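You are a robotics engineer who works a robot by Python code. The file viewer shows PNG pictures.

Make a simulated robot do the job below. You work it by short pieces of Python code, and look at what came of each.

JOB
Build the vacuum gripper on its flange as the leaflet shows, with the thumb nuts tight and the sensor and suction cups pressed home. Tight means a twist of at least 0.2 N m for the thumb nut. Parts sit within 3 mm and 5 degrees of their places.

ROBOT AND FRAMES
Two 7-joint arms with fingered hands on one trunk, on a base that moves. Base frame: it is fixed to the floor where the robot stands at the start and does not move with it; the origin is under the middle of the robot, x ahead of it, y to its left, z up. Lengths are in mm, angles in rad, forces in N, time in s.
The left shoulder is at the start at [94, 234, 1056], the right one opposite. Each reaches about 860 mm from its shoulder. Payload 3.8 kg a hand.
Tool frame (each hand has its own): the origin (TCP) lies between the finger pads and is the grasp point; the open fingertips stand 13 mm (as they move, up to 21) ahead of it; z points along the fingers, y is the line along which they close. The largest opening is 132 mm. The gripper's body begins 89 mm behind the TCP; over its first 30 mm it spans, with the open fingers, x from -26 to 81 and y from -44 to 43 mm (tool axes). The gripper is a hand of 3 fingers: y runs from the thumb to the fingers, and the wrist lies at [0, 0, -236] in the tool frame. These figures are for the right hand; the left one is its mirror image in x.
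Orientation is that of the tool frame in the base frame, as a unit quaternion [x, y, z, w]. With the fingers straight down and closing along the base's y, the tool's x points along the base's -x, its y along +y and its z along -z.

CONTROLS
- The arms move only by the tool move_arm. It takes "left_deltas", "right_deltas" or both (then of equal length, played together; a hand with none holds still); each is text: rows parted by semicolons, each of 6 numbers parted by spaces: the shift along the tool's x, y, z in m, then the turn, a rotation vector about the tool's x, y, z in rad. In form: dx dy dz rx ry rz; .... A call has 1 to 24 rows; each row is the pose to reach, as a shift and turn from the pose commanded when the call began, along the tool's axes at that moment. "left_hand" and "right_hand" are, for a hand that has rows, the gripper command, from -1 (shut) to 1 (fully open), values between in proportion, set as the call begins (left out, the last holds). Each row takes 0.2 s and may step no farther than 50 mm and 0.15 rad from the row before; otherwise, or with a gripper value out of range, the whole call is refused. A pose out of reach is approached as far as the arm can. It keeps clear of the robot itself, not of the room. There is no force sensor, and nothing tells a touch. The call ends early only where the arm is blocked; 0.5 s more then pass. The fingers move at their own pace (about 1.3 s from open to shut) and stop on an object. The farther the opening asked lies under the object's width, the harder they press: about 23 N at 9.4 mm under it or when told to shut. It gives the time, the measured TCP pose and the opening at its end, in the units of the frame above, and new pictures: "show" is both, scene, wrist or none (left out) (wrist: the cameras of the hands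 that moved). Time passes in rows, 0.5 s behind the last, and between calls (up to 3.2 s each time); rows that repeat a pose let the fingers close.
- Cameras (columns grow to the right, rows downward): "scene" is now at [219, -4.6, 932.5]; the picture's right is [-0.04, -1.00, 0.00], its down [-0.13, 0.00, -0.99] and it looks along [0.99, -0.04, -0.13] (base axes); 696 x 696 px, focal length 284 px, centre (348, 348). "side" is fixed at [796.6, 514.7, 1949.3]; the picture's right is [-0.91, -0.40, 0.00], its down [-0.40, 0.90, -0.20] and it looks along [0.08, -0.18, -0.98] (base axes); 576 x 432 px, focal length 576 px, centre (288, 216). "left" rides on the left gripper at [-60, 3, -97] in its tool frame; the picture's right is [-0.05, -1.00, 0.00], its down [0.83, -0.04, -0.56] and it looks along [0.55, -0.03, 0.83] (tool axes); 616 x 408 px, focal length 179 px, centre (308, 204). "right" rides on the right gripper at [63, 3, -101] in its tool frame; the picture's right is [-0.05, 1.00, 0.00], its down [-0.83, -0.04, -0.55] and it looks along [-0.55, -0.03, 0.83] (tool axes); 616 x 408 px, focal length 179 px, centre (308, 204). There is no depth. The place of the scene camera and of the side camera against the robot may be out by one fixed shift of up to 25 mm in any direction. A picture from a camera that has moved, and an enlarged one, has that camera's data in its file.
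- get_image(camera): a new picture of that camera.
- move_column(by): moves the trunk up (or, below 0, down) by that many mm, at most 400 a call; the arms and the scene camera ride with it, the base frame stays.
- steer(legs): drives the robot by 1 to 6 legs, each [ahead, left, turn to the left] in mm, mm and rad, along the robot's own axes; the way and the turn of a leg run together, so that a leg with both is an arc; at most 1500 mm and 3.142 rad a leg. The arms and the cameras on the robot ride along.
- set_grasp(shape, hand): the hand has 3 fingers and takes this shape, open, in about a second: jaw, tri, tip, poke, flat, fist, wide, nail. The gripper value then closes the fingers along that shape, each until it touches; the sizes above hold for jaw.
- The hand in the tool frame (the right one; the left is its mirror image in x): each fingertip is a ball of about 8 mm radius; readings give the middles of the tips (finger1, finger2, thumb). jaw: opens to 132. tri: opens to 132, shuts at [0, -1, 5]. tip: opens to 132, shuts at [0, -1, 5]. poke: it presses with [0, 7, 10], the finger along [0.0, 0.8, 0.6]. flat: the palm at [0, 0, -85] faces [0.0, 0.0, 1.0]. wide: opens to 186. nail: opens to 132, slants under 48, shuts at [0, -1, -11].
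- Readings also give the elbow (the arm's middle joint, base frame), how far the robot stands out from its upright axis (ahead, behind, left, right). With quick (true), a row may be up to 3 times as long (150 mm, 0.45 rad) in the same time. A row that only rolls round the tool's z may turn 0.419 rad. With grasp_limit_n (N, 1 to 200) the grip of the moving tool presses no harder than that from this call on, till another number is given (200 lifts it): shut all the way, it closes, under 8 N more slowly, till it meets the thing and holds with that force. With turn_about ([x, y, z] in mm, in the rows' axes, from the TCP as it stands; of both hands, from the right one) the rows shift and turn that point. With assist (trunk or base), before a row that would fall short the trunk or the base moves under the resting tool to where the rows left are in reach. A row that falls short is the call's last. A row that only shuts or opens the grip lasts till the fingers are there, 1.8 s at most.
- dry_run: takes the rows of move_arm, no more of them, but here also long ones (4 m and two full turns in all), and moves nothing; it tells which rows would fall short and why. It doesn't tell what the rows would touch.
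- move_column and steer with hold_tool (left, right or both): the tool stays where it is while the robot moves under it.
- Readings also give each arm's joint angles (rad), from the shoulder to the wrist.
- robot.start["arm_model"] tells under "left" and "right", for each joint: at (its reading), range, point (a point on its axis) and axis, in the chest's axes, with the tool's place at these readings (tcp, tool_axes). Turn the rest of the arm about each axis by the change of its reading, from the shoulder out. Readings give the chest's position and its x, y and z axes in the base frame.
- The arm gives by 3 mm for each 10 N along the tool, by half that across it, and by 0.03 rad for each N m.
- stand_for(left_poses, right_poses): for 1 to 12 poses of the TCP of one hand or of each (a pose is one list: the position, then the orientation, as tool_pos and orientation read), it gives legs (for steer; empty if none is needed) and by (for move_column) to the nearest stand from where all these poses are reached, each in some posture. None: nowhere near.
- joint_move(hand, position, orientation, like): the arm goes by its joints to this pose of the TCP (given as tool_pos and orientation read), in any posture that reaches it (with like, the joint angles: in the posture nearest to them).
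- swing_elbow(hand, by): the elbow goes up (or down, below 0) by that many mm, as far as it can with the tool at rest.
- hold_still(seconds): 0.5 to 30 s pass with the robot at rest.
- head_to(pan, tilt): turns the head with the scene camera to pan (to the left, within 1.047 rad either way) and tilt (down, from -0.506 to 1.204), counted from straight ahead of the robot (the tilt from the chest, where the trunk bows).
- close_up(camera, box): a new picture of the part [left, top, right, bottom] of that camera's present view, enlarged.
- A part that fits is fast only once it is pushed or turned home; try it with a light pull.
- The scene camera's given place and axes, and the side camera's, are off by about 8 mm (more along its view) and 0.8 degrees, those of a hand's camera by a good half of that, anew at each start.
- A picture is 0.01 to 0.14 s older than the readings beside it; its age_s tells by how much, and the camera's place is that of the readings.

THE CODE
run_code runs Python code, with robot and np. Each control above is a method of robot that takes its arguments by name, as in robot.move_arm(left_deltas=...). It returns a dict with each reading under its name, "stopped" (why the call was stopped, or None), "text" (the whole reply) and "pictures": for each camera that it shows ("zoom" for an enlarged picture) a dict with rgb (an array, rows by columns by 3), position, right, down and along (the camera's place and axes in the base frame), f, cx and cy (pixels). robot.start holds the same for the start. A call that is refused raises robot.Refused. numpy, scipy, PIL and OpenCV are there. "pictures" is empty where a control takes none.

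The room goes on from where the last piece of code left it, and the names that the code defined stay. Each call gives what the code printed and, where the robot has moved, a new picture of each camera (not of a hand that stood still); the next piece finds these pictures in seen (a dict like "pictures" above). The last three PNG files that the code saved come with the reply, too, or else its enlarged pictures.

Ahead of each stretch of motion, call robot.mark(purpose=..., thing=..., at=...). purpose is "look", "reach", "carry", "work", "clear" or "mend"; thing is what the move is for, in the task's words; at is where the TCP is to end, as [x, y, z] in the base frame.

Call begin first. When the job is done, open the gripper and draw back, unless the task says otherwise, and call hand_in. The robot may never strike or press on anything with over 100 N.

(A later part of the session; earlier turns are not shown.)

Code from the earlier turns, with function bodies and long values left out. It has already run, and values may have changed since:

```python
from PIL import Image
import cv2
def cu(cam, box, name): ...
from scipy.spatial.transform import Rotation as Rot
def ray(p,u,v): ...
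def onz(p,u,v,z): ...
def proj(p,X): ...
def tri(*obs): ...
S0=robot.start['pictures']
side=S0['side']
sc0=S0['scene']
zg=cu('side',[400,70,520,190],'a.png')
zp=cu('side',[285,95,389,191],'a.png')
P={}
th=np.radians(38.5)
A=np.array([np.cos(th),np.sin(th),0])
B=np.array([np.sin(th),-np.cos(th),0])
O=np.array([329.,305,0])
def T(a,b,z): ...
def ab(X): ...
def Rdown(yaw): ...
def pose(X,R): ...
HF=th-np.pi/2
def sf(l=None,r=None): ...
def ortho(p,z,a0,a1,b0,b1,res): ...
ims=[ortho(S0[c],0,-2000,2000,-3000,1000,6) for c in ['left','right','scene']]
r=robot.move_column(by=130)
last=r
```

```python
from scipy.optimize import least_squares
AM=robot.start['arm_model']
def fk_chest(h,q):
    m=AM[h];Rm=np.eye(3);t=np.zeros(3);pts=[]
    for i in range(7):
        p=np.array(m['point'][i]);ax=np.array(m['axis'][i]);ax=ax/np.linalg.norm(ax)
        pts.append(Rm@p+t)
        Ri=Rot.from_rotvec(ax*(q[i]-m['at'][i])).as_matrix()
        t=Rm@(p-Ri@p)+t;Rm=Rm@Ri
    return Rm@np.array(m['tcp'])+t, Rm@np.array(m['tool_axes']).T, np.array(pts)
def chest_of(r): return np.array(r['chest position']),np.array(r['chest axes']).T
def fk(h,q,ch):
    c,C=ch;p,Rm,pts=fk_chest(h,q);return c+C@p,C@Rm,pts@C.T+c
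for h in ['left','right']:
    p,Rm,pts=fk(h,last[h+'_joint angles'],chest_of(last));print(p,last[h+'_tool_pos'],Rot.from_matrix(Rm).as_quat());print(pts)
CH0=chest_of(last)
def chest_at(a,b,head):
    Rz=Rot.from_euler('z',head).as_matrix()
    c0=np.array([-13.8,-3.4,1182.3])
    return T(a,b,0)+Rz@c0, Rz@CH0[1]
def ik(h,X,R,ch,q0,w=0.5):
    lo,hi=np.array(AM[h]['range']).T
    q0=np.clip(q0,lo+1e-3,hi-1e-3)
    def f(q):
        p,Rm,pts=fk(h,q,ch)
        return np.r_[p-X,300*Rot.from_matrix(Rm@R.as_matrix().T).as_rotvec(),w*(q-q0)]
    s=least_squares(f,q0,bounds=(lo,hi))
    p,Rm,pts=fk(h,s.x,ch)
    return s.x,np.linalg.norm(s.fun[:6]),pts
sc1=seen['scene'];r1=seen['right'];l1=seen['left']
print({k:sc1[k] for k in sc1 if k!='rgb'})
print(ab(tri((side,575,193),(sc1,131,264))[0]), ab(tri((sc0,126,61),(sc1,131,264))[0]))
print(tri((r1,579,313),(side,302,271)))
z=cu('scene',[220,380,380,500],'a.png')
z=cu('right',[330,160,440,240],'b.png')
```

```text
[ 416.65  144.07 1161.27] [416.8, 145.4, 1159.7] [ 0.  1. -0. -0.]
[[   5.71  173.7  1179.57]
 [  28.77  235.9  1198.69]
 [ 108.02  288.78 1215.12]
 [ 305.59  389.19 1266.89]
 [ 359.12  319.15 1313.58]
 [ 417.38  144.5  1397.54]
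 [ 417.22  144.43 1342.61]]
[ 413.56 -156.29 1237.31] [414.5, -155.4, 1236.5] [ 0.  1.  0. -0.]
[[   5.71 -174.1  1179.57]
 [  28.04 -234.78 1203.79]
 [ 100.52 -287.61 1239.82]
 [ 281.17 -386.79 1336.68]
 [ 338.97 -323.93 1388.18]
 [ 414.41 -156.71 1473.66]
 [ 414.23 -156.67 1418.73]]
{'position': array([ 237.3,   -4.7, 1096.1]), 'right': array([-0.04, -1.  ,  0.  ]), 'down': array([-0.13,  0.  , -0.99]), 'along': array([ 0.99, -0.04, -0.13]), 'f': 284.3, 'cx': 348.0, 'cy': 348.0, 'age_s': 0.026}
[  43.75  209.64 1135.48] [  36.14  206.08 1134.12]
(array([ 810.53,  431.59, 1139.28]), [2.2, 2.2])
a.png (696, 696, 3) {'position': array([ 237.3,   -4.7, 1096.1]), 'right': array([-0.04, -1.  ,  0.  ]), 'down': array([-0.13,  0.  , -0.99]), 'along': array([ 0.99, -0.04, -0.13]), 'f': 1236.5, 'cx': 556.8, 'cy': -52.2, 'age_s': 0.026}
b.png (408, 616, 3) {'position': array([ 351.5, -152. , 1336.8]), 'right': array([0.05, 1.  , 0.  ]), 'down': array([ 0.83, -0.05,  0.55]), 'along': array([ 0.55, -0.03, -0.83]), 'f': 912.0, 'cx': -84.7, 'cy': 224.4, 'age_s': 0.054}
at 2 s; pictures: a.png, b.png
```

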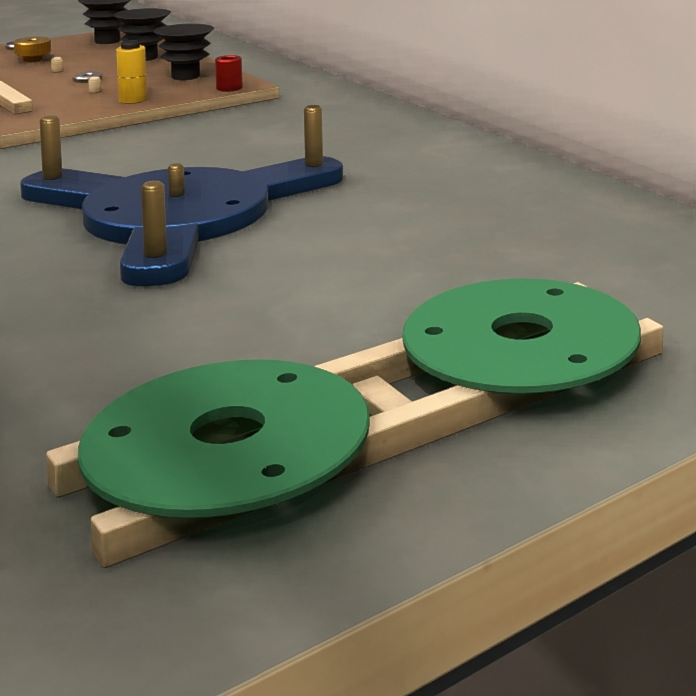

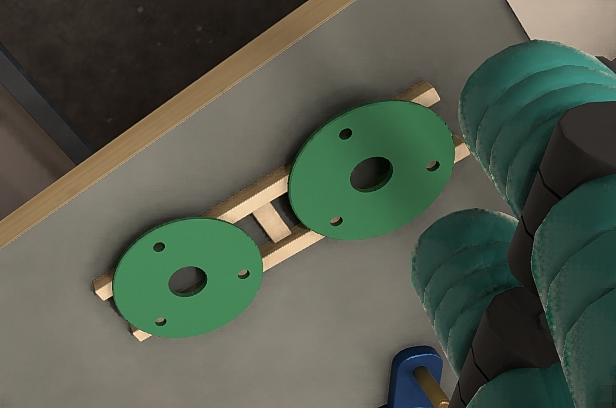

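```python
def seg_leaf(p0,p1):
    # min distance of a segment to the leaflet sheet (table frame)
    t=np.linspace(0,1,25)[:,None];Q=np.array([ab(x) for x in p0*(1-t)+p1*t])
    b0=np.array([55,880.]);b1=np.array([210,1138.]);d=b1-b0
    s=np.clip(((Q[:,1:]-b0)@d)/(d@d),0,1)[:,None];e=Q[:,1:]-(b0+s*d)
    da=np.maximum(0,np.maximum(34-Q[:,0],Q[:,0]-462))
    return np.sqrt((e**2).sum(1)+da**2).min()
def clear(pts,tcp):
    return min(seg_leaf(pts[1],pts[3]),seg_leaf(pts[3],pts[5]),seg_leaf(pts[5],tcp))
qL=np.array(last['left_joint angles']);qR=np.array(last['right_joint angles'])
for hd in [-20,-10,0,10,20]:
  for a in [-330,-260]:
    for b in [100,170,240]:
        ch=chest_at(a,b,np.radians(hd))
        XL=T(90,357,893);XR=T(88,476,893)
        q,e,pts=ik('left',XL,Rdown(HF),ch,qL);q2,e2,pts2=ik('right',XR,Rdown(HF),ch,qR)
        print(hd,a,b,'L',round(e),ab(pts[3]).round(),round(clear(pts,XL)),'R',round(e2),ab(pts2[3]).round(),'cam',ab(ch[0]+ch[1]@np.array([250,0,-50])).round())
r=robot.dry_run(right_deltas="-0.1 0.05 0.3 0 0 0.5");print(r['text'])
```

```text
-20 -330 100 L 0 [ 196.   78. 1149.] 4 R 23 [-217.  362. 1164.] cam [-214.  295. 1099.]
-20 -330 170 L 0 [ 207.   84. 1165.] 11 R 6 [-207.  400. 1164.] cam [-214.  365. 1099.]
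-20 -330 240 L 0 [ 205.   90. 1202.] 31 R 0 [-209.  477. 1168.] cam [-214.  435. 1099.]
-20 -260 100 L 0 [ 255.  108. 1138.] 3 R 0 [-208.  464. 1169.] cam [-144.  295. 1099.]
-20 -260 170 L 0 [ 272.  120. 1147.] 2 R 0 [-204.  529. 1169.] cam [-144.  365. 1099.]
-20 -260 240 L 0 [ 278.  128. 1170.] 17 R 0 [-189.  581. 1169.] cam [-144.  435. 1099.]
-10 -330 100 L 0 [ 167.   68. 1141.] 4 R 0 [-205.  431. 1167.] cam [-182.  272. 1099.]
-10 -330 170 L 0 [ 182.   73. 1145.] 5 R 0 [-207.  505. 1169.] cam [-182.  342. 1099.]
-10 -330 240 L 0 [ 185.   75. 1160.] 9 R 0 [-197.  556. 1170.] cam [-182.  412. 1099.]
-10 -260 100 L 0 [ 227.   91. 1134.] 4 R 0 [-205.  521. 1167.] cam [-112.  272. 1099.]
-10 -260 170 L 0 [ 246.  102. 1134.] 1 R 0 [-191.  577. 1164.] cam [-112.  342. 1099.]
-10 -260 240 L 0 [ 254.  108. 1143.] 2 R 0 [-170.  623. 1162.] cam [-112.  412. 1099.]
0 -330 100 L 0 [ 131.   61. 1142.] 0 R 0 [-207.  509. 1168.] cam [-154.  244. 1099.]
0 -330 170 L 0 [ 151.   64. 1139.] 3 R 0 [-195.  564. 1167.] cam [-154.  314. 1099.]
0 -330 240 L 0 [ 158.   66. 1143.] 2 R 0 [-178.  608. 1166.] cam [-154.  384. 1099.]
0 -260 100 L 0 [ 193.   76. 1136.] 2 R 0 [-195.  565. 1164.] cam [ -84.  244. 1099.]
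0 -260 170 L 0 [ 215.   85. 1132.] 4 R 0 [-174.  617. 1159.] cam [ -84.  314. 1099.]
0 -260 240 L 0 [ 226.   90. 1132.] 4 R 0 [-147.  659. 1155.] cam [ -84.  384. 1099.]
10 -330 100 L 0 [  89.   58. 1146.] 2 R 0 [-197.  559. 1168.] cam [-132.  211. 1099.]
10 -330 170 L 0 [ 115.   59. 1140.] 0 R 0 [-178.  608. 1164.] cam [-132.  281. 1099.]
10 -330 240 L 0 [ 125.   60. 1138.] 1 R 0 [-155.  648. 1161.] cam [-132.  351. 1099.]
10 -260 100 L 0 [ 155.   65. 1141.] 2 R 0 [-181.  600. 1166.] cam [ -62.  211. 1099.]
10 -260 170 L 0 [ 181.   72. 1134.] 3 R 0 [-154.  650. 1157.] cam [ -62.  281. 1099.]
10 -260 240 L 0 [ 193.   76. 1130.] 0 R 0 [-121.  689. 1149.] cam [ -62.  351. 1099.]
20 -330 100 L 0 [  40.   63. 1151.] 2 R 0 [-183.  594. 1172.] cam [-116.  175. 1099.]
20 -330 170 L 0 [  75.   59. 1144.] 1 R 0 [-158.  642. 1165.] cam [-116.  245. 1099.]
20 -330 240 L 0 [  89.   58. 1140.] 0 R 0 [-129.  680. 1158.] cam [-116.  315. 1099.]
20 -260 100 L 0 [ 112.   59. 1147.] 2 R 0 [-165.  627. 1179.] cam [ -46.  175. 1099.]
20 -260 170 L 0 [ 142.   63. 1139.] 2 R 0 [-131.  676. 1164.] cam [ -46.  245. 1099.]
20 -260 240 L 0 [ 157.   66. 1133.] 5 R 0 [ -92.  714. 1149.] cam [ -46.  315. 1099.]
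every row is in reach
right fingertips at the last pose, as now bent (base frame): [[536.0, -35.0, 935.0], [557.0, -46.0, 935.0], [475.0, -171.0, 935.0]]
at 2 s; pictures: scene, side
```

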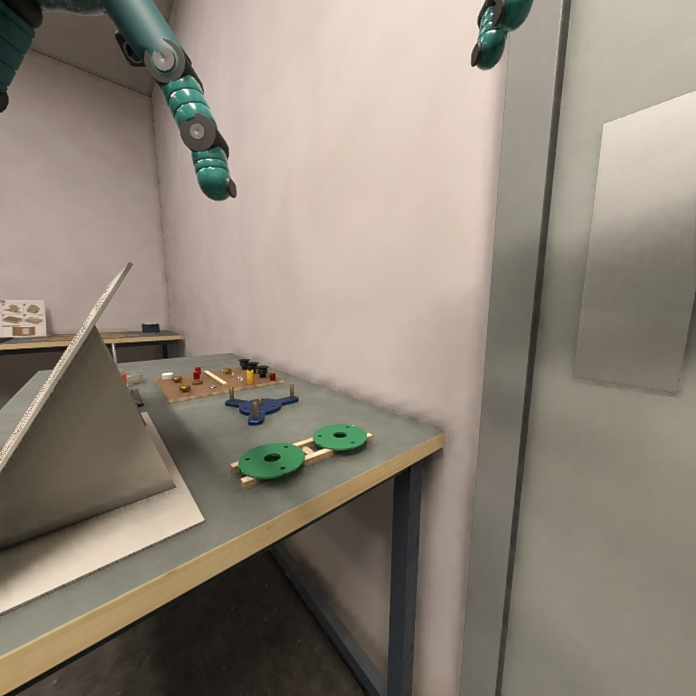

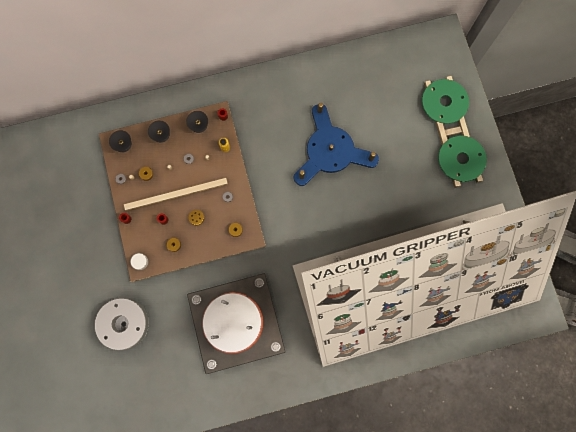

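```python
def ik_z(h,X,R,ch,q0,ze):
    lo,hi=np.array(AM[h]['range']).T
    lo=lo+0.03;hi=hi-0.03
    q0=np.clip(q0,lo+1e-3,hi-1e-3)
    def f(q):
        p,Rm,pts=fk(h,q,ch)
        return np.r_[p-X,300*Rot.from_matrix(Rm@R.as_matrix().T).as_rotvec(),0.03*(pts[3][2]-ze),0.05*(q-q0)]
    s=least_squares(f,q0,bounds=(lo,hi))
    p,Rm,pts=fk(h,s.x,ch)
    return s.x,np.linalg.norm(s.fun[:6]),pts
XL=T(90,357,893);XR=T(88,476,893)
for hd,a,b in [(0,-448,34),(0,-400,100),(0,-400,160),(-15,-400,160),(-15,-330,200),(-15,-480,200),(-15,-540,240),(0,-540,180)]:
    ch=chest_at(a,b,np.radians(hd))
    for ze in [1250,1350,1450]:
        q,e,pts=ik_z('left',XL,Rdown(HF),ch,qL,ze);q2,e2,pts2=ik_z('right',XR,Rdown(HF),ch,qR,ze)
        print(hd,a,b,'L',round(e),ab(pts[3]).round(),round(clear(pts,XL)),q.round(1),'R',round(e2),ab(pts2[3]).round())
print('plate from front')
Xp=T(329,440,885)
for hd,a,b in [(-51.5,600,-200),(-70,600,-200),(-70,500,-200),(-90,600,-200),(-90,700,-200),(-51.5,400,-200)]:
    ch=chest_at(a,b,np.radians(hd))
    for ze in [1200,1350]:
        q,e,pts=ik_z('left',Xp,Rdown(HF),ch,qL,ze);q2,e2,pts2=ik_z('right',Xp,Rdown(HF),ch,qR,ze)
        print(hd,a,b,'L',round(e),ab(pts[3]).round(),round(clear(pts,Xp)),q.round(1),'R',round(e2),ab(pts2[3]).round(),round(clear(pts2,Xp)))
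```

```text
0 -448 34 L 0 [ -74.  120. 1208.] 49 [ 1.9  0.2 -2.5  0.5 -0.3  1.2 -2.1] R 66 [-271.  348. 1164.]
0 -448 34 L 1 [ -74.  119. 1209.] 49 [ 1.9  0.2 -2.5  0.5 -0.3  1.2 -2.1] R 66 [-271.  348. 1164.]
0 -448 34 L 1 [ -74.  119. 1210.] 50 [ 1.9  0.2 -2.5  0.5 -0.3  1.2 -2.1] R 66 [-271.  348. 1164.]
0 -400 100 L 0 [  50.   86. 1250.] 52 [ 1.8  0.6 -1.9  1.3 -1.2  1.1 -1.6] R 15 [-216.  392. 1163.]
0 -400 100 L 0 [ -14.  146. 1315.] 91 [ 2.1  0.4 -2.5  1.3 -0.4  0.8 -2. ] R 15 [-216.  392. 1164.]
0 -400 100 L 0 [ -14.  146. 1315.] 91 [ 2.1  0.4 -2.5  1.3 -0.4  0.8 -2. ] R 15 [-216.  393. 1164.]
0 -400 160 L 0 [  75.   84. 1250.] 51 [ 1.8  0.9 -1.8  1.5 -1.3  1.1 -1.5] R 4 [-210.  424. 1164.]
0 -400 160 L 0 [   6.  164. 1342.] 103 [ 2.2  0.6 -2.5  1.5 -0.6  0.7 -1.9] R 4 [-209.  425. 1169.]
0 -400 160 L 0 [   6.  164. 1342.] 103 [ 2.2  0.6 -2.5  1.5 -0.6  0.7 -1.9] R 4 [-209.  425. 1174.]
-15 -400 160 L 0 [ 121.   85. 1250.] 52 [ 1.6  1.2 -1.7  1.8 -1.5  1.1 -1.3] R 48 [-261.  397. 1165.]
-15 -400 160 L 0 [  69.  156. 1350.] 103 [ 2.2  1.  -2.5  1.8 -1.   0.7 -1.5] R 48 [-261.  397. 1165.]
-15 -400 160 L 0 [  68.  158. 1351.] 104 [ 2.2  1.  -2.5  1.8 -1.   0.7 -1.6] R 48 [-261.  397. 1165.]
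-15 -330 200 L 0 [ 193.  104. 1250.] 55 [ 1.6  1.3 -1.7  2.1 -1.6  1.2 -1.1] R 0 [-191.  442. 1231.]
-15 -330 200 L 0 [ 150.  164. 1350.] 105 [ 2.2  1.1 -2.4  2.1 -1.4  0.7 -1.1] R 0 [-191.  442. 1232.]
-15 -330 200 L 0 [ 135.  182. 1368.] 113 [ 2.2  1.  -2.5  2.1 -1.3  0.6 -1.2] R 1 [-191.  442. 1232.]
-15 -480 200 L 0 [  44.   87. 1250.] 52 [ 1.6  1.4 -1.8  1.7 -1.4  1.1 -1.6] R 104 [-336.  413. 1166.]
-15 -480 200 L 0 [  12.  152. 1332.] 97 [ 2.1  1.2 -2.5  1.7 -1.   0.8 -1.8] R 104 [-336.  413. 1166.]
-15 -480 200 L 0 [  12.  152. 1332.] 97 [ 2.1  1.2 -2.5  1.7 -1.   0.8 -1.8] R 104 [-336.  413. 1166.]
-15 -540 240 L 0 [ -17.  105. 1250.] 56 [ 1.6  1.4 -1.8  1.5 -1.3  1.1 -1.9] R 148 [-395.  444. 1169.]
-15 -540 240 L 0 [ -37.  162. 1317.] 96 [ 2.   1.2 -2.5  1.5 -0.9  0.8 -2. ] R 148 [-395.  444. 1169.]
-15 -540 240 L 0 [ -37.  162. 1317.] 96 [ 2.   1.2 -2.5  1.5 -0.9  0.8 -2. ] R 148 [-395.  444. 1169.]
0 -540 180 L 0 [ -78.  141. 1250.] 70 [ 1.8  0.7 -2.2  0.9 -0.8  1.1 -2.2] R 111 [-347.  424. 1165.]
0 -540 180 L 0 [ -96.  170. 1270.] 88 [ 1.9  0.6 -2.5  0.9 -0.4  1.  -2.3] R 111 [-347.  424. 1165.]
0 -540 180 L 0 [ -96.  170. 1270.] 88 [ 1.9  0.6 -2.5  0.9 -0.4  1.  -2.3] R 111 [-347.  424. 1165.]
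plate from front
-51.5 600 -200 L 137 [ 628.   77. 1162.] 44 [ 1.8 -0.3 -1.6  0.2 -1.3  1.2 -0.8] R 0 [ 330.  151. 1199.] 44
-51.5 600 -200 L 137 [ 628.   77. 1162.] 44 [ 1.8 -0.3 -1.6  0.2 -1.3  1.2 -0.8] R 1 [ 330.  151. 1202.] 46
-70 600 -200 L 83 [ 597.  141. 1161.] 55 [ 1.7  0.  -1.6  0.2 -1.3  1.3 -0.7] R 56 [ 347.   73. 1160.] 6
-70 600 -200 L 83 [ 597.  141. 1161.] 55 [ 1.7  0.  -1.6  0.2 -1.3  1.3 -0.7] R 56 [ 347.   73. 1160.] 6
-70 500 -200 L 33 [ 526.  163. 1160.] 28 [ 1.7  0.1 -1.6  0.2 -1.3  1.4 -0.9] R 58 [ 294.   72. 1160.] 7
-70 500 -200 L 33 [ 526.  164. 1160.] 28 [ 1.7  0.1 -1.6  0.2 -1.3  1.4 -0.9] R 58 [ 294.   72. 1161.] 7
-90 600 -200 L 19 [ 547.  204. 1158.] 60 [ 1.6  0.3 -1.6  0.2 -1.3  1.4 -0.7] R 119 [ 367.   -6. 1161.] 5
-90 600 -200 L 19 [ 547.  205. 1159.] 60 [ 1.6  0.3 -1.7  0.2 -1.2  1.4 -0.7] R 119 [ 367.   -6. 1162.] 5
-90 700 -200 L 75 [ 623.  181. 1160.] 85 [ 1.6  0.2 -1.6  0.2 -1.3  1.3 -0.6] R 131 [ 427.  -12. 1161.] 2
-90 700 -200 L 75 [ 623.  181. 1160.] 85 [ 1.6  0.2 -1.6  0.2 -1.3  1.3 -0.6] R 131 [ 427.  -12. 1161.] 2
-51.5 400 -200 L 50 [ 490.  117. 1160.] 11 [ 1.7 -0.  -1.6  0.2 -1.3  1.3 -1. ] R 12 [ 246.  139. 1159.] 12
-51.5 400 -200 L 50 [ 490.  117. 1161.] 11 [ 1.7 -0.  -1.6  0.2 -1.3  1.3 -1. ] R 12 [ 245.  139. 1159.] 12
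at 2 s; pictures: none, as the robot has not moved
```

```python
z=cu('left',[220,130,460,400],'a.png')
def draw(p,Xs,name,col=(255,0,0),im=None):
    im=p['rgb'].copy() if im is None else im
    for X in Xs:
        u,v=proj(p,X)
        if abs(u)<5000 and abs(v)<5000: cv2.drawMarker(im,(int(round(u-.5)),int(round(v-.5))),col,cv2.MARKER_CROSS,7,1)
    Image.fromarray(im).save(name);return im
im=draw(z,[[x,0,860] for x in [0,50,100,150,200]],'a.png')
im=draw(z,[[x,0,1096] for x in [100,150,200,237]],'a.png',(255,255,0),im)
for t in [[300,0,-100],[400,0,0],[500,0,50]]:
    pass
r=sf(r=[pose(T(720,555,905),Rdown(HF))])
r=sf(l=[pose(T(720,555,905),Rdown(HF))])
r=sf(l=[pose(T(720,555,905),Rdown(HF)),pose(T(540,555,905),Rdown(HF)),pose(T(329,440,885),Rdown(HF)),pose(T(587,168,990),Rdown(HF))])
r=sf(r=[pose(T(720,555,905),Rdown(HF)),pose(T(540,555,905),Rdown(HF)),pose(T(329,440,885),Rdown(HF)),pose(T(587,168,990),Rdown(HF))])
```

```text
a.png (408, 616, 3) {'position': array([ 477.1,  146.9, 1257.3]), 'right': array([ 0.05, -1.  , -0.  ]), 'down': array([-0.83, -0.04,  0.56]), 'along': array([-0.56, -0.03, -0.83]), 'f': 270.2, 'cx': 259.6, 'cy': 111.8, 'age_s': 0.023}
legs: [[750.0, 825.0, 0.0], [0.0, 0.0, 0.262]]
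by: 0.0
legs: [[600.0, 675.0, 0.0], [0.0, 0.0, -1.571]]
by: 0.0
legs: [[675.0, 825.0, 0.0], [0.0, 0.0, -1.571]]
by: -100.0
legs: [[600.0, 750.0, 0.0]]
by: -100.0
at 2 s; pictures: scene, side, a.png
```

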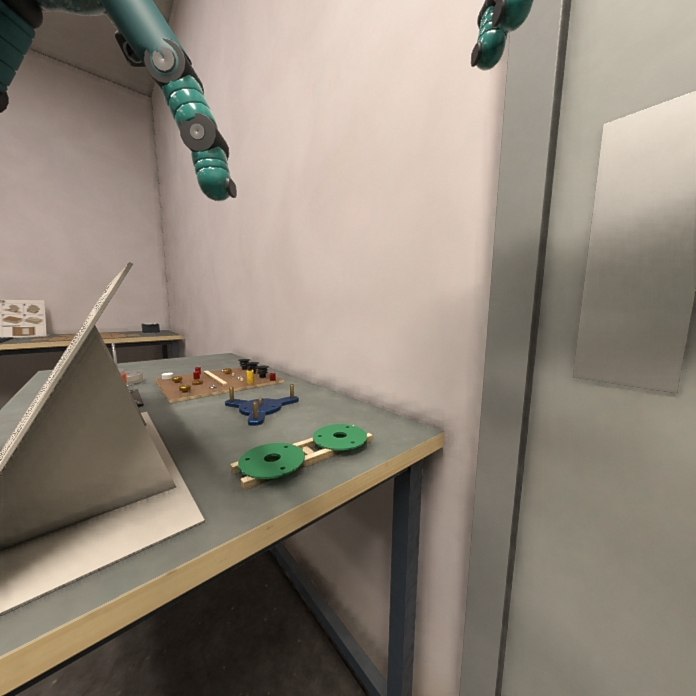

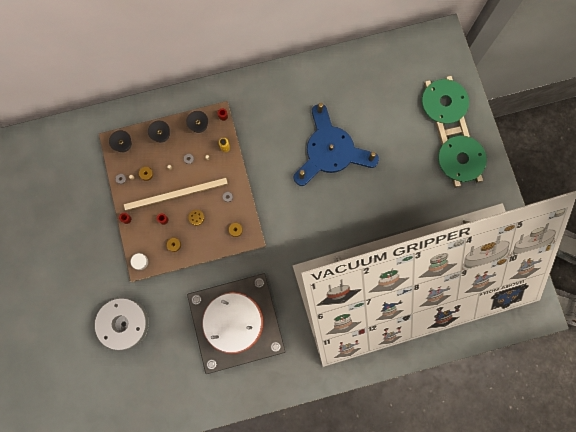

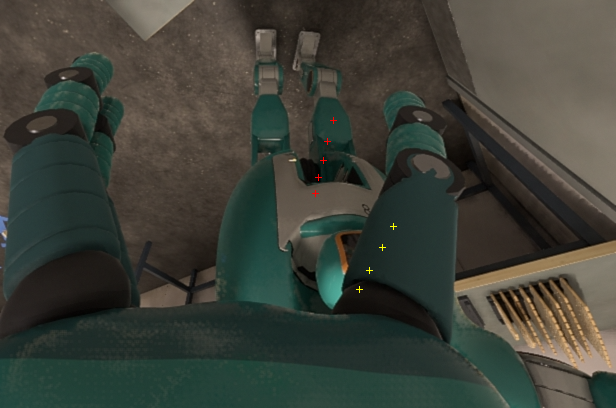

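```python
LOG=[]
def upd(r):
    global last
    last=r;LOG.append({k:r[k] for k in r if k not in('pictures','text')});return r
def meas(h): return np.array(last[h+'_tool_pos'],float),Rot.from_quat(last[h+'_orientation'])
def yaw_of(R):
    y=R.apply([0,1,0]);return np.arctan2(-y[0],y[1])
def status(h):
    p,R=meas(h);z=R.apply([0,0,1])
    print(h,'pos',p,'ab',ab(p),'yaw %.2f'%np.degrees(yaw_of(R)),'tilt',np.degrees(z[:2]),'open',last[h+'_opening'],'elbow',ab(last[h+'_elbow']).round(),'q',np.round(last[h+'_joint angles'],2),'t',last['clock'],'stopped',last['stopped'])
def sample(p0,R0,wps,v=40,w=0.13,n=None,rnd=0):
    # wps: list of (pos,Rot); smooth timing along the polyline, corners rounded
    Ps=[p0]+[np.array(x[0],float) for x in wps];Rs=[R0]+[x[1] for x in wps]
    rv=[(Rs[i].inv()*Rs[i+1]).as_rotvec() for i in range(len(wps))]
    L=np.array([max(np.linalg.norm(Ps[i+1]-Ps[i])/v,np.linalg.norm(rv[i])/w,1e-6) for i in range(len(wps))]);S=np.r_[0,np.cumsum(L)]
    def at(s):
        s=min(max(s,0),S[-1]);i=min(np.searchsorted(S,s,'right')-1,len(L)-1);t=(s-S[i])/L[i]
        return Ps[i]*(1-t)+Ps[i+1]*t,Rs[i]*Rot.from_rotvec(rv[i]*t)
    if n is None: n=max(1,int(np.ceil(S[-1]+(1.0 if S[-1]>2 else 0)-1e-6)))
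    wt=np.ones(n)
    if n>=4: wt[0]=0.6;wt[-1]=0.45
    ss=np.cumsum(wt)/wt.sum()*S[-1]
    out=[]
    for s in ss:
        p,R=at(s);d=min(rnd,s,S[-1]-s)
        if d>0: p=(at(s-d)[0]+2*p+at(s+d)[0])/4
        out.append((p,R))
    return out
def rows_txt(p0,R0,poses):
    return ';'.join(' '.join('%.5f'%x for x in np.r_[R0.inv().apply(p-p0)/1000,(R0.inv()*R).as_rotvec()]) for p,R in poses)
def go(h,wps,grip=None,v=40,w=0.13,lim=None,show='none',hold=0,rnd=0.8,dry=False,quiet=False,base=None,**kw):
    p0,R0=meas(h) if base is None else base
    poses=sample(p0,R0,wps,v,w,rnd=rnd);poses+= [poses[-1]]*hold
    if dry:
        r=robot.dry_run(**{h+'_deltas':rows_txt(p0,R0,poses[:24])});print(len(poses),r['text']);return
    while poses:
        part,poses=poses[:24],poses[24:]
        k={h+'_deltas':rows_txt(p0,R0,part)};k.update(kw)
        if grip is not None:k[h+'_hand']=float(grip)
        if lim is not None:k['grasp_limit_n']=lim
        if show!='none':k['show']=show
        r=upd(robot.move_arm(**k));p0,R0=part[-1]
        if r['stopped']: print('STOPPED',r['stopped']);break
    if not quiet:
        status(h);print('  err',meas(h)[0]-p0,np.degrees((meas(h)[1]*R0.inv()).as_rotvec()))
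    return r
def go2(wl,wr,gl=None,gr=None,v=40,w=0.13,**kw):
    pl,Rl=meas('left');pr,Rr=meas('right')
    n=max(len(sample(pl,Rl,wl,v,w)),len(sample(pr,Rr,wr,v,w)))
    k=dict(left_deltas=rows_txt(pl,Rl,sample(pl,Rl,wl,v,w,n,0.8)),right_deltas=rows_txt(pr,Rr,sample(pr,Rr,wr,v,w,n,0.8)))
    if gl is not None:k['left_hand']=float(gl)
    if gr is not None:k['right_hand']=float(gr)
    k.update(kw);r=upd(robot.move_arm(**k));status('left');status('right');return r
def gv(op): return op/66.-1
robot.mark(purpose="reach",thing="gaskets",at=[540,-190,1160])
go2([([380,95,1155],Rdown(HF))],[([420,-175,1170],Rdown(HF))],gl=gv(104),gr=gv(104))
r=upd(robot.steer(legs=[[130,-38,0]]));print(r['text'])
```

```text
left pos [ 376.1   93.  1158.6] ab [ -95.11  195.23 1158.6 ] yaw -51.44 tilt [ 0.1  -0.05] open 100.8 elbow [  14.  -74. 1325.] q [ 1.92  0.96 -1.13  1.84 -1.14  1.77 -1.1 ] t 4.1 stopped None
right pos [ 415.9 -173.8 1172.9] ab [-230.05  428.81 1172.9 ] yaw -51.44 tilt [ 0.   -0.26] open 102.6 elbow [-512.  516. 1353.] q [ 2.05  1.16 -1.38  1.74  2.06 -1.72  0.38] t 4.1 stopped None
clock: 9.1
left_tool_pos: [458.7, 71.9, 1159.2]
left_orientation: [0.434, 0.901, 0.0, 0.001]
left_opening: 100.8
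left_shape: jaw
left_fingertips: [[-11.9, 60.1, 4.8], [12.5, 59.9, 5.2], [0.1, -61.0, 3.8]]
left_joint angles: [1.923, 0.958, -1.134, 1.834, -1.141, 1.772, -1.098]
left_elbow: [372.9, 348.1, 1325.9]
right_tool_pos: [497.1, -196.2, 1173.7]
right_orientation: [0.434, 0.901, -0.001, 0.002]
right_opening: 102.6
right_shape: jaw
right_fingertips: [[11.4, 60.6, 5.1], [-11.9, 60.2, 4.3], [-0.8, -60.6, 4.3]]
right_joint angles: [2.053, 1.159, -1.384, 1.742, 2.059, -1.719, 0.382]
right_elbow: [328.8, -435.0, 1352.7]
trunk travel left (down, up): [-480.0, 1.0]
robot x, y, heading: [83.7, -23.5, 0.002]
stands out: [488.0, 280.0, 434.0, 485.0]
chest position: [64.0, -22.4, 1182.5]
chest axes: [[0.9919, -0.0001, -0.1269], [0.0001, 1.0, 0.0], [0.1269, 0.0, 0.9919]]
head pan, tilt: [-0.037, 0.131]
stopped in leg 1: the robot was blocked (the scanner: something stands in an arm's way); the commanded pose is now the measured one
at 9 s; pictures: scene, right, left, side
```

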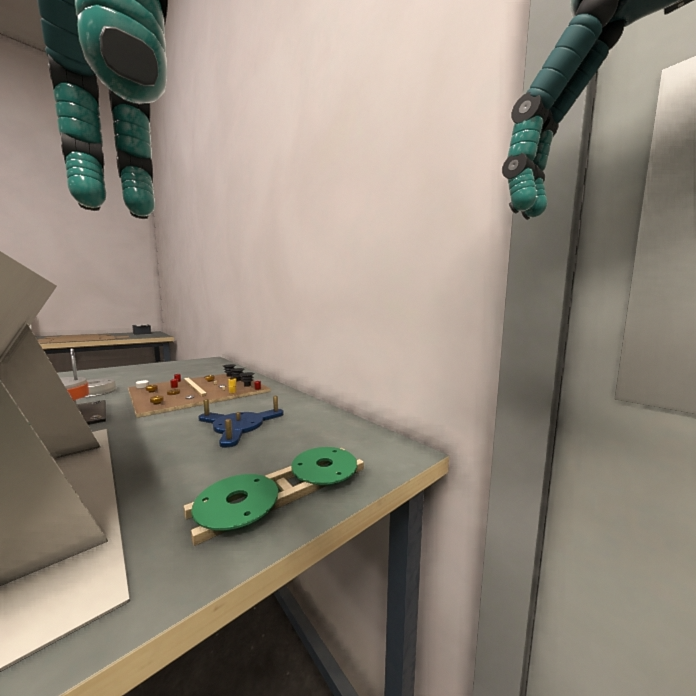

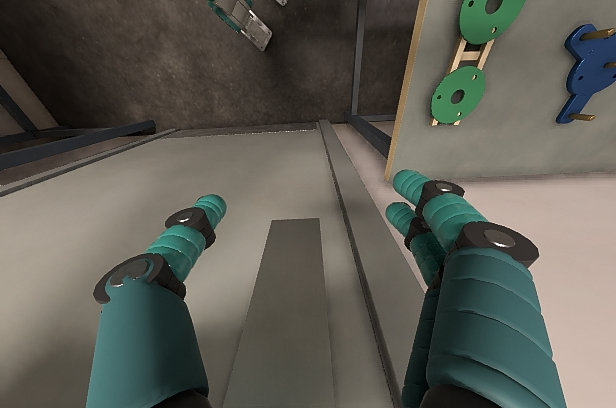

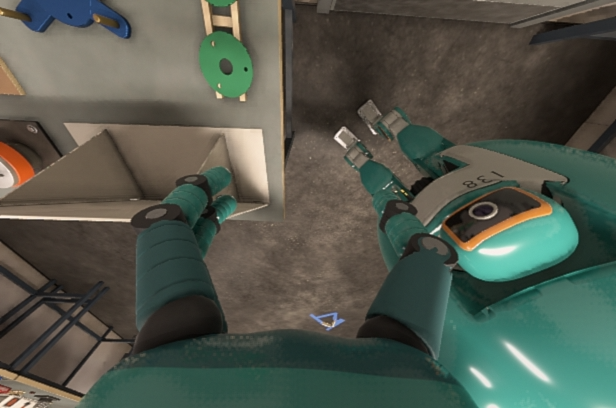

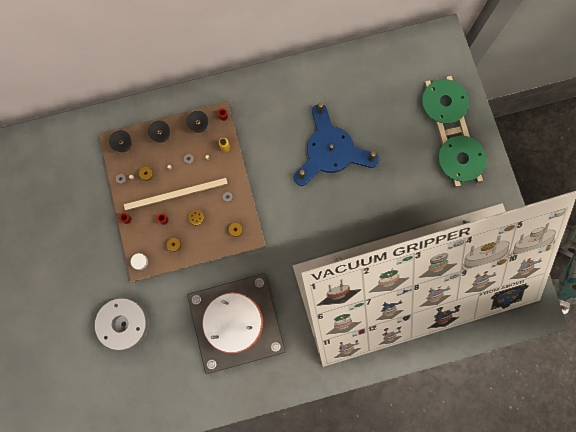

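```python
VIEWS=[]
def snap(cam,box=None,name=None):
    r=robot.close_up(camera=cam,box=[int(round(x)) for x in box]) if box is not None else robot.get_image(camera=cam)
    p=dict(r['pictures']['zoom' if box is not None else cam]);p['cam']=cam;p['L']=meas('left');p['R']=meas('right');p['chest']=chest_of(last)
    if name: Image.fromarray(p['rgb']).save(name)
    return p
def snapX(cam,X,zoom=6,name=None):
    p=robot.get_image(camera=cam)['pictures'][cam];H,W=p['rgb'].shape[:2]
    u,v=proj(p,X);w,h=W/zoom,H/zoom
    u=np.clip(u,w/2,W-w/2);v=np.clip(v,h/2,H-h/2)
    return snap(cam,[u-w/2,v-h/2,u+w/2,v+h/2],name)
robot.mark(purpose="reach",thing="gasket (first)",at=list(T(90,357,1010)))
go('left',[(T(30,340,1130),Rdown(HF)),(T(90,357,1010),Rdown(HF))],grip=gv(108))
vL1=snapX('left',T(90,357,890),4,'a.png')
vS1=snapX('scene',T(90,400,890),4,'b.png')
```

```text
left pos [ 622.6   82.1 1006.3] ab [  91.02  357.21 1006.3 ] yaw -51.44 tilt [0.05 0.1 ] open 106.5 elbow [  65.   59. 1232.] q [ 1.69  0.71 -1.29  1.28 -1.47  1.6  -1.55] t 11.0 stopped None
  err [ 0.93  0.46 -3.7 ] [ 0.1  -0.05  0.06]
at 11 s; pictures: scene, left, side, a.png, b.png
```

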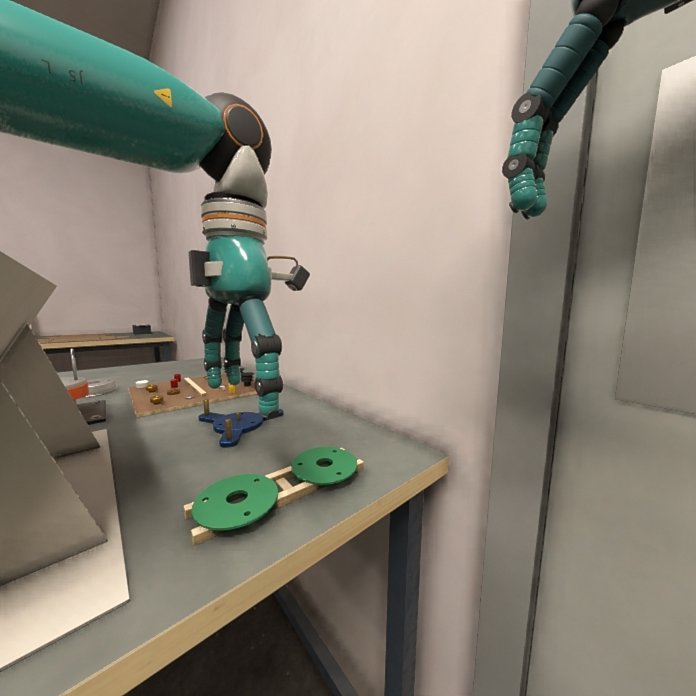

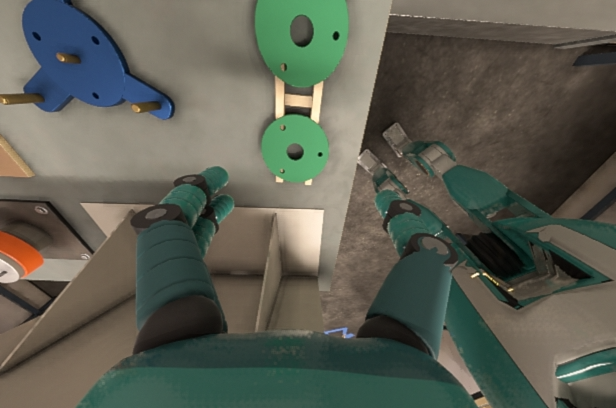

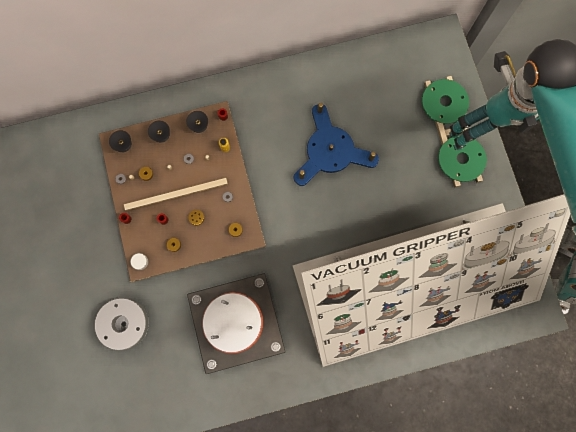

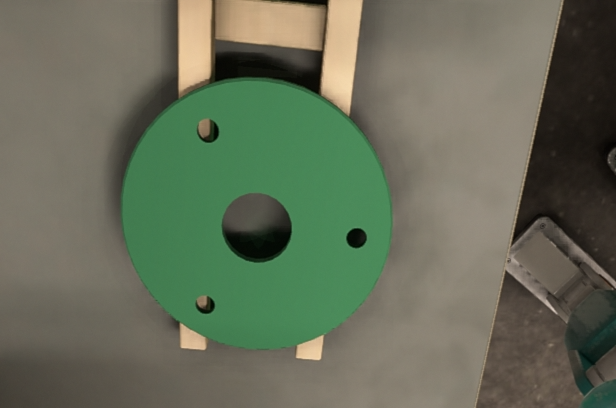

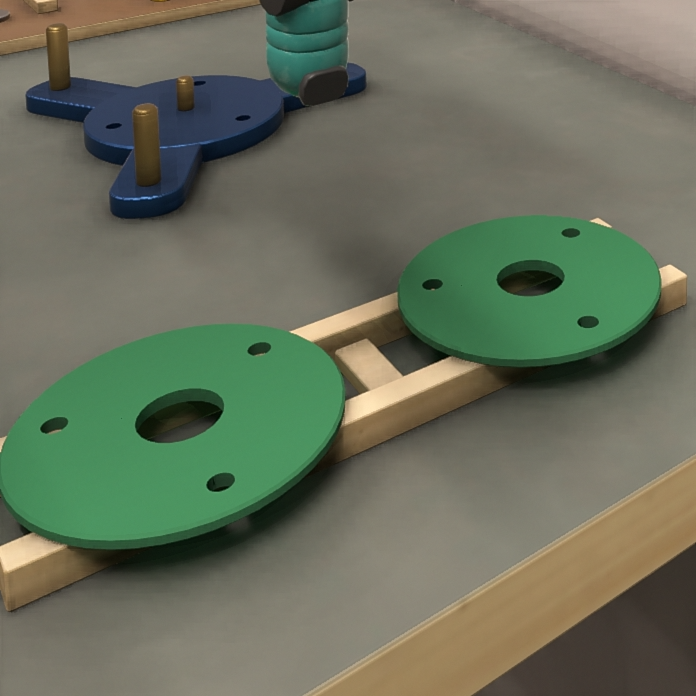

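```python
from scipy.ndimage import map_coordinates, gaussian_filter, gaussian_filter1d
def onzv(p,uv,z):
    uv=np.atleast_2d(uv);d=np.array(p['along'])+np.outer((uv[:,0]-p['cx'])/p['f'],p['right'])+np.outer((uv[:,1]-p['cy'])/p['f'],p['down'])
    return np.array(p['position'])+d*((z-p['position'][2])/d[:,2])[:,None]
def samp(img,uv): return map_coordinates(img,[uv[...,1]-.5,uv[...,0]-.5],order=1,mode='nearest')
def ch_green(rgb):
    f=rgb.astype(float);return f[...,1]-(f[...,0]+f[...,2])/2+0.25*f[...,1]
def ch_gray(rgb): return rgb.astype(float).mean(2)
def ch_blue(rgb):
    f=rgb.astype(float);return f[...,2]-f[...,0]+0.2*f[...,2]
def fitcirc(p,C,r,chan=None,pol=0,win=1.5,arc=(0,360),fixr=False,n=72,it=3,vis=None,sig=0.7):
    # horizontal circle; pol +1: channel grows outward, -1 falls outward, 0 colour gradient
    C=np.array(C,float)
    ims=[gaussian_filter(chan(p['rgb']),sig)] if chan else [gaussian_filter(p['rgb'][...,i].astype(float),sig) for i in range(3)]
    an=np.radians(np.concatenate([np.linspace(a0,a1,max(4,int(n*(a1-a0)/360)),endpoint=False) for a0,a1 in np.reshape(arc,(-1,2))]));D=np.c_[np.cos(an),np.sin(an),0*an]
    H,W=p['rgb'].shape[:2]
    for k in range(it):
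        s=np.linspace(-win,win,61)
        X=C+D[:,None]*(r+s)[None,:,None];uv=proj(p,X)
        gs=[np.gradient(gaussian_filter1d(samp(im,uv),1.5,axis=1),axis=1) for im in ims]
        g=gs[0]*pol if pol else np.sqrt(sum(x**2 for x in gs))
        j=g.argmax(1);gm=g.max(1);E=X[np.arange(len(an)),j];e=uv[np.arange(len(an)),j]
        ok=(j>0)&(j<60)&(gm>0.25*np.median(gm))&(e[:,0]>2)&(e[:,0]<W-2)&(e[:,1]>2)&(e[:,1]<H-2)
        if ok.sum()<4: return None,None,None
        f=lambda x:np.linalg.norm(E[ok,:2]-x[:2],axis=1)-(r if fixr else x[2])
        so=least_squares(f,[C[0],C[1],r],loss='cauchy',f_scale=max(0.08,win/10))
        C[:2]=so.x[:2];r=r if fixr else so.x[2];win=max(win*0.6,0.5)
    if vis is not None:
        for u,v in e[ok]: cv2.circle(vis,(int(u),int(v)),0,(255,0,0),-1)
        u,v=proj(p,C);cv2.drawMarker(vis,(int(u),int(v)),(255,255,0),cv2.MARKER_CROSS,5,1)
    return C,r,float(np.median(abs(so.fun)))
OBS=[]  # (view, name, u, v, sigma_px)
def addc(p,name,u,v,z,r,chan=None,pol=0,vis=None,**k):
    C,rr,e=fitcirc(p,onz(p,u,v,z),r,chan,pol,vis=vis,**k)
    if C is None: print(name,'fail');return
    print(name,ab(C),'r %.2f e %.2f'%(rr,e));OBS.append((p,name,*proj(p,C)));return C
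def tag(p,cam,r):
    p=dict(p);p['cam']=cam;p['L']=(np.array(r['left_tool_pos']),Rot.from_quat(r['left_orientation']));p['R']=(np.array(r['right_tool_pos']),Rot.from_quat(r['right_orientation']));return p
vSide=tag(zg,'side',last);vSideP=tag(zp,'side',last)
out=[]
for p,L in [(vL1,{'g2a':(207,130),'g2b':(205,304),'g2c':(356,238),'g2o':(257,227)}),
            (vS1,{'g2a':(259,349),'g2b':(54,425),'g2c':(220,482),'g2o':(180,414),'g1a':(570,233),'g1b':(432,285),'g1c':(588,322),'g1o':(530,277)}),
            (vSide,{'g2a':(252,272),'g2b':(283,376),'g2c':(359,304),'g2o':(297,317),'g1a':(192,68),'g1b':(221,168),'g1c':(297,98),'g1o':(236,111)})]:
    vis=p['rgb'].copy();print(p['cam'])
    for k,(u,v) in L.items():
        addc(p,k,u,v,890,11 if k[2]=='o' else 3.3,ch_green,1,vis)
    Image.fromarray(vis).save(p['cam']+'_v.png')
```

```text
left
g2a [119.48 375.94 890.  ] r 3.07 e 0.04
g2b [121.63 323.73 890.  ] r 3.04 e 0.07
g2c [ 75.23 347.8  890.  ] r 2.99 e 0.05
g2o [105.45 349.17 890.  ] r 10.50 e 0.03
scene
g2a [107.49 379.56 890.  ] r 3.42 e 0.08
g2b [109.81 321.33 890.  ] r 3.47 e 0.05
g2c [ 57.45 348.   890.  ] r 3.45 e 0.04
g2o [ 91.59 349.6  890.  ] r 11.78 e 0.07
g1a [102.56 498.25 890.  ] r 3.44 e 0.10
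g1b [104.89 439.94 890.  ] r 3.39 e 0.09
g1c [ 52.48 466.3  890.  ] r 3.43 e 0.08
g1o [ 86.65 468.14 890.  ] r 11.78 e 0.12
side
g2a [106.3  386.73 890.  ] r 3.30 e 0.08
g2b [108.48 328.15 890.  ] r 3.38 e 0.11
g2c [ 56.53 355.75 890.  ] r 3.34 e 0.07
g2o [ 90.44 356.91 890.  ] r 11.78 e 0.08
g1a [102.13 506.32 890.  ] r 3.33 e 0.07
g1b [104.21 447.7  890.  ] r 3.36 e 0.08
g1c [ 52.3  475.31 890.  ] r 3.35 e 0.08
g1o [ 86.28 476.4  890.  ] r 11.76 e 0.07
at 11 s; pictures: left_v.png, scene_v.png, side_v.png
```

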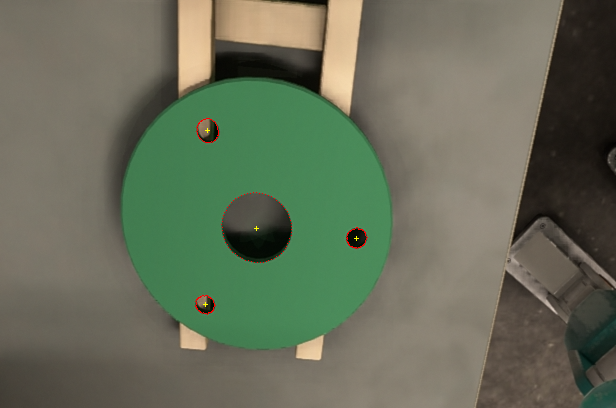

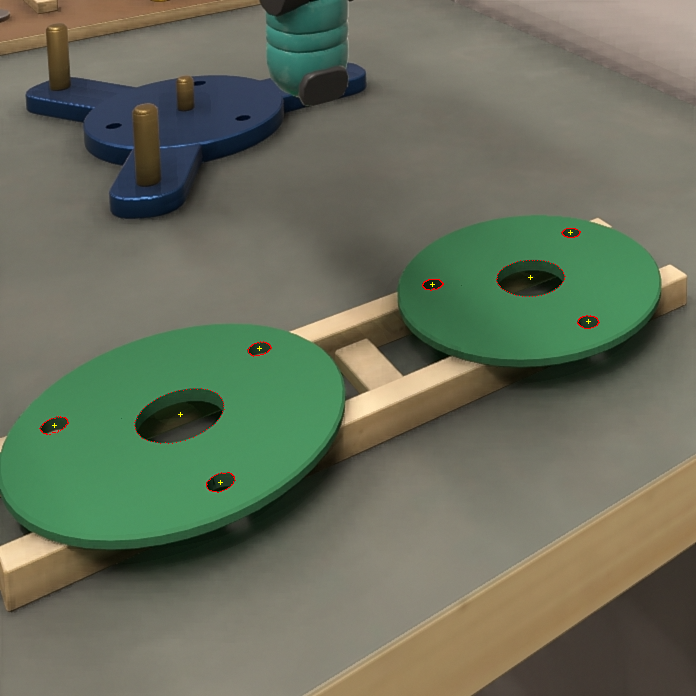

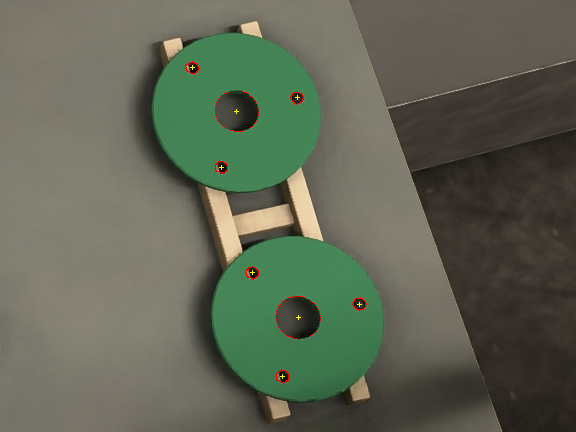

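```python
vL2=snap('left',[230,0,384,102],'a.png')
vL3=snap('left',[0,0,205,136],'b.png')
vR1=snap('right',[400,0,616,143],'c.png')
```

```text
at 11 s; pictures: a.png, b.png, c.png
```

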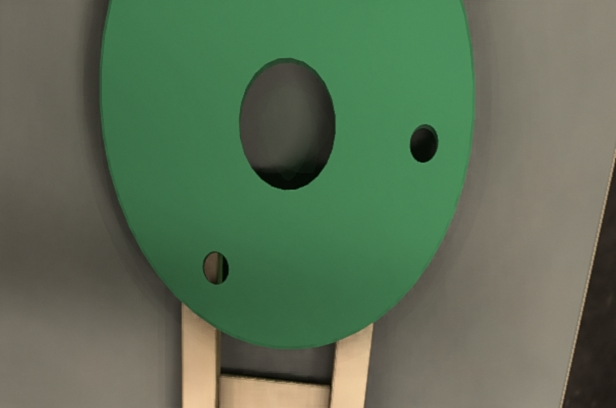

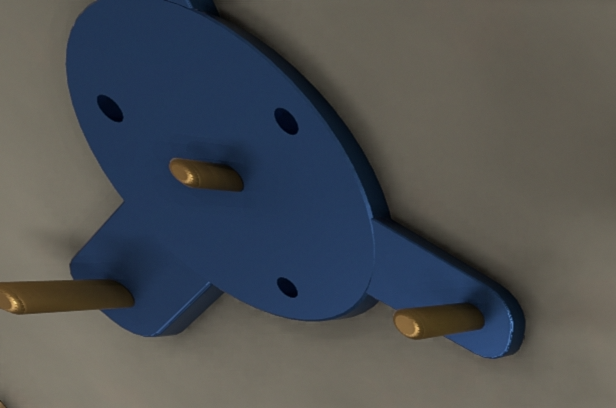

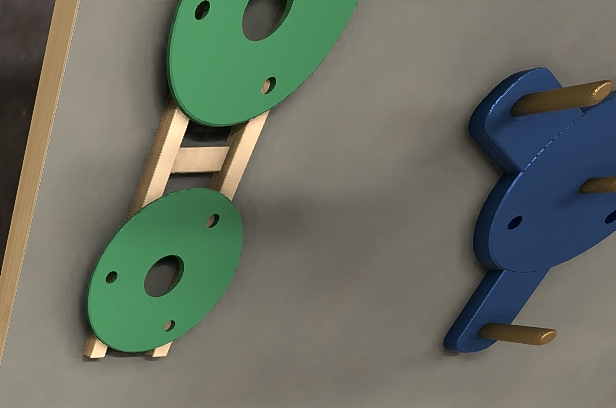

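```python
def tips(h):
    p,R=meas(h);return p+R.apply(np.array(last[h+'_fingertips']))
vS2=snap('scene',[180,320,296,436],'a.png')
vT2=snap('side',[430,80,526,152],'b.png')
vL4=snap('left',[160,150,263,218],'c.png')
print(last['left_fingertips'])
print(proj(vS2,tips('left')),proj(vT2,tips('left')),proj(vL4,tips('left')))
```

```text
[[-12.6, 62.0, 4.3], [12.0, 61.4, 5.4], [-0.6, -63.6, 3.9]]
[[308.54 397.83]
 [187.2  424.1 ]
 [507.16 572.16]] [[ 91.46 365.54]
 [118.83 445.73]
 [520.2  297.78]] [[ 278.19  132.9 ]
 [ 343.79  327.32]
 [1450.46  288.26]]
at 11 s; pictures: a.png, b.png, c.png
```

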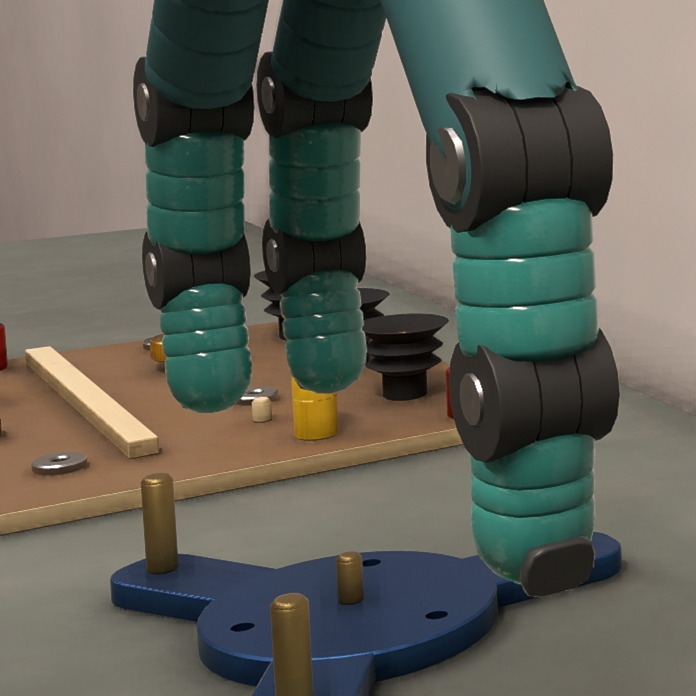

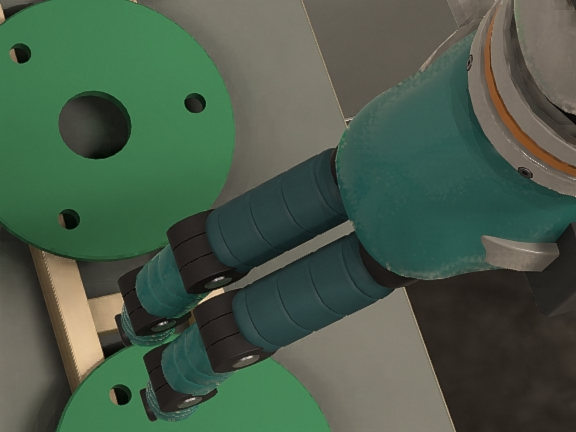

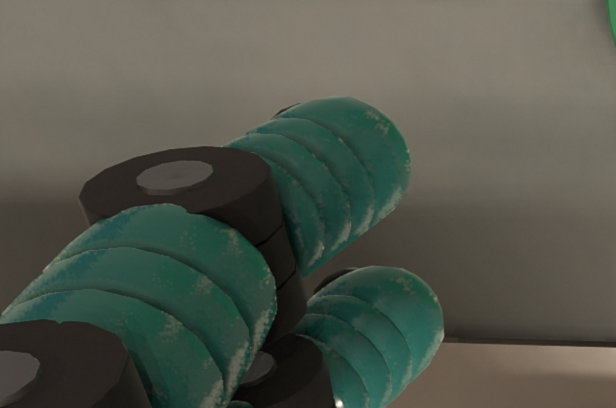

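```python
def fitball(p,u,v,rpx,arc,chan=None,pol=0,vis=None,win=0.15):
    # silhouette cone of a ball; arc in image degrees (x right,y down). returns centre pixel, angular radius
    ims=[gaussian_filter(p['rgb'][...,i].astype(float),0.8) for i in range(3)]
    o,d=ray(p,u,v);al=np.linalg.norm(ray(p,u+rpx,v)[1]-d)*.5+np.linalg.norm(ray(p,u,v+rpx)[1]-d)*.5
    for it in range(3):
        an=np.radians(np.linspace(arc[0],arc[1],40))
        e1=np.array(p['right'])-d*(d@p['right']);e1/=np.linalg.norm(e1);e2=np.cross(d,e1)
        if e2@p['down']<0:e2=-e2
        s=al*(1+np.linspace(-win,win,61))
        D=d*np.cos(s)[None,:,None]+np.sin(s)[None,:,None]*(np.cos(an)[:,None,None]*e1+np.sin(an)[:,None,None]*e2)
        uv=proj(p,o+100*D);g=np.sqrt(sum(np.gradient(gaussian_filter1d(samp(im,uv),1.5,axis=1),axis=1)**2 for im in ims))
        j=g.argmax(1);E=D[np.arange(40),j];e=uv[np.arange(40),j]
        def f(x):
            dd=d+x[0]*e1+x[1]*e2;dd/=np.linalg.norm(dd);return (np.arccos(np.clip(E@dd,-1,1))-x[2])/al
        so=least_squares(f,[0,0,al],loss='cauchy',f_scale=0.015);d=d+so.x[0]*e1+so.x[1]*e2;d/=np.linalg.norm(d);al=so.x[2];win*=0.7
    c=proj(p,o+100*d)
    if vis is not None:
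        for uu,vv in e: cv2.circle(vis,(int(uu),int(vv)),0,(255,0,0),-1)
        cv2.drawMarker(vis,(int(c[0]),int(c[1])),(255,255,0),cv2.MARKER_CROSS,7,1)
    return c,al
TIPOBS=[]
def addtip(p,h,i,u,v,r,arc,vis=None):
    c,al=fitball(p,u,v,r,arc,vis=vis);X=tips(h)[i]
    print(h,i,c,'pred',proj(p,X),'R',np.sin(al)*np.linalg.norm(X-p['position']))
    TIPOBS.append((p,h,i,c[0],c[1],X,al,np.array(last[h+'_fingertips'][i])))
vL5=snap('left',[350,165,453,233])
vis=vL4['rgb'].copy()
addtip(vL4,'left',0,348,158,62,(-110,50),vis);addtip(vL4,'left',1,388,321,55,(-110,50),vis)
Image.fromarray(np.hstack([vis,vL5['rgb']])).save('a.png')
vis=vS2['rgb'].copy()
addtip(vS2,'left',0,325,350,41,(-10,190),vis);addtip(vS2,'left',1,208,371,42,(-10,190),vis)
Image.fromarray(vis).save('b.png')
vR2=snap('right',[370,160,473,228]);vR3=snap('right',[160,170,263,238])
Image.fromarray(np.hstack([vR3['rgb'],vR2['rgb']])).save('c.png')
print(proj(vR2,tips('right')),proj(vR3,tips('right')))
```

```text
left 0 [343.88 156.61] pred [278.19 132.9 ] R 6.048513438458885
left 1 [380.74 324.36] pred [343.79 327.32] R 6.911554249625601
left 0 [326.95 355.9 ] pred [308.54 397.83] R 7.9814792242898775
left 1 [209.65 374.69] pred [187.2 424.1] R 7.842994129001692
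[[ 213.79   85.27]
 [ 163.63  270.72]
 [-875.25  235.41]] [[1469.69   25.47]
 [1419.53  210.92]
 [ 380.65  175.61]]
at 11 s; pictures: a.png, b.png, c.png
```

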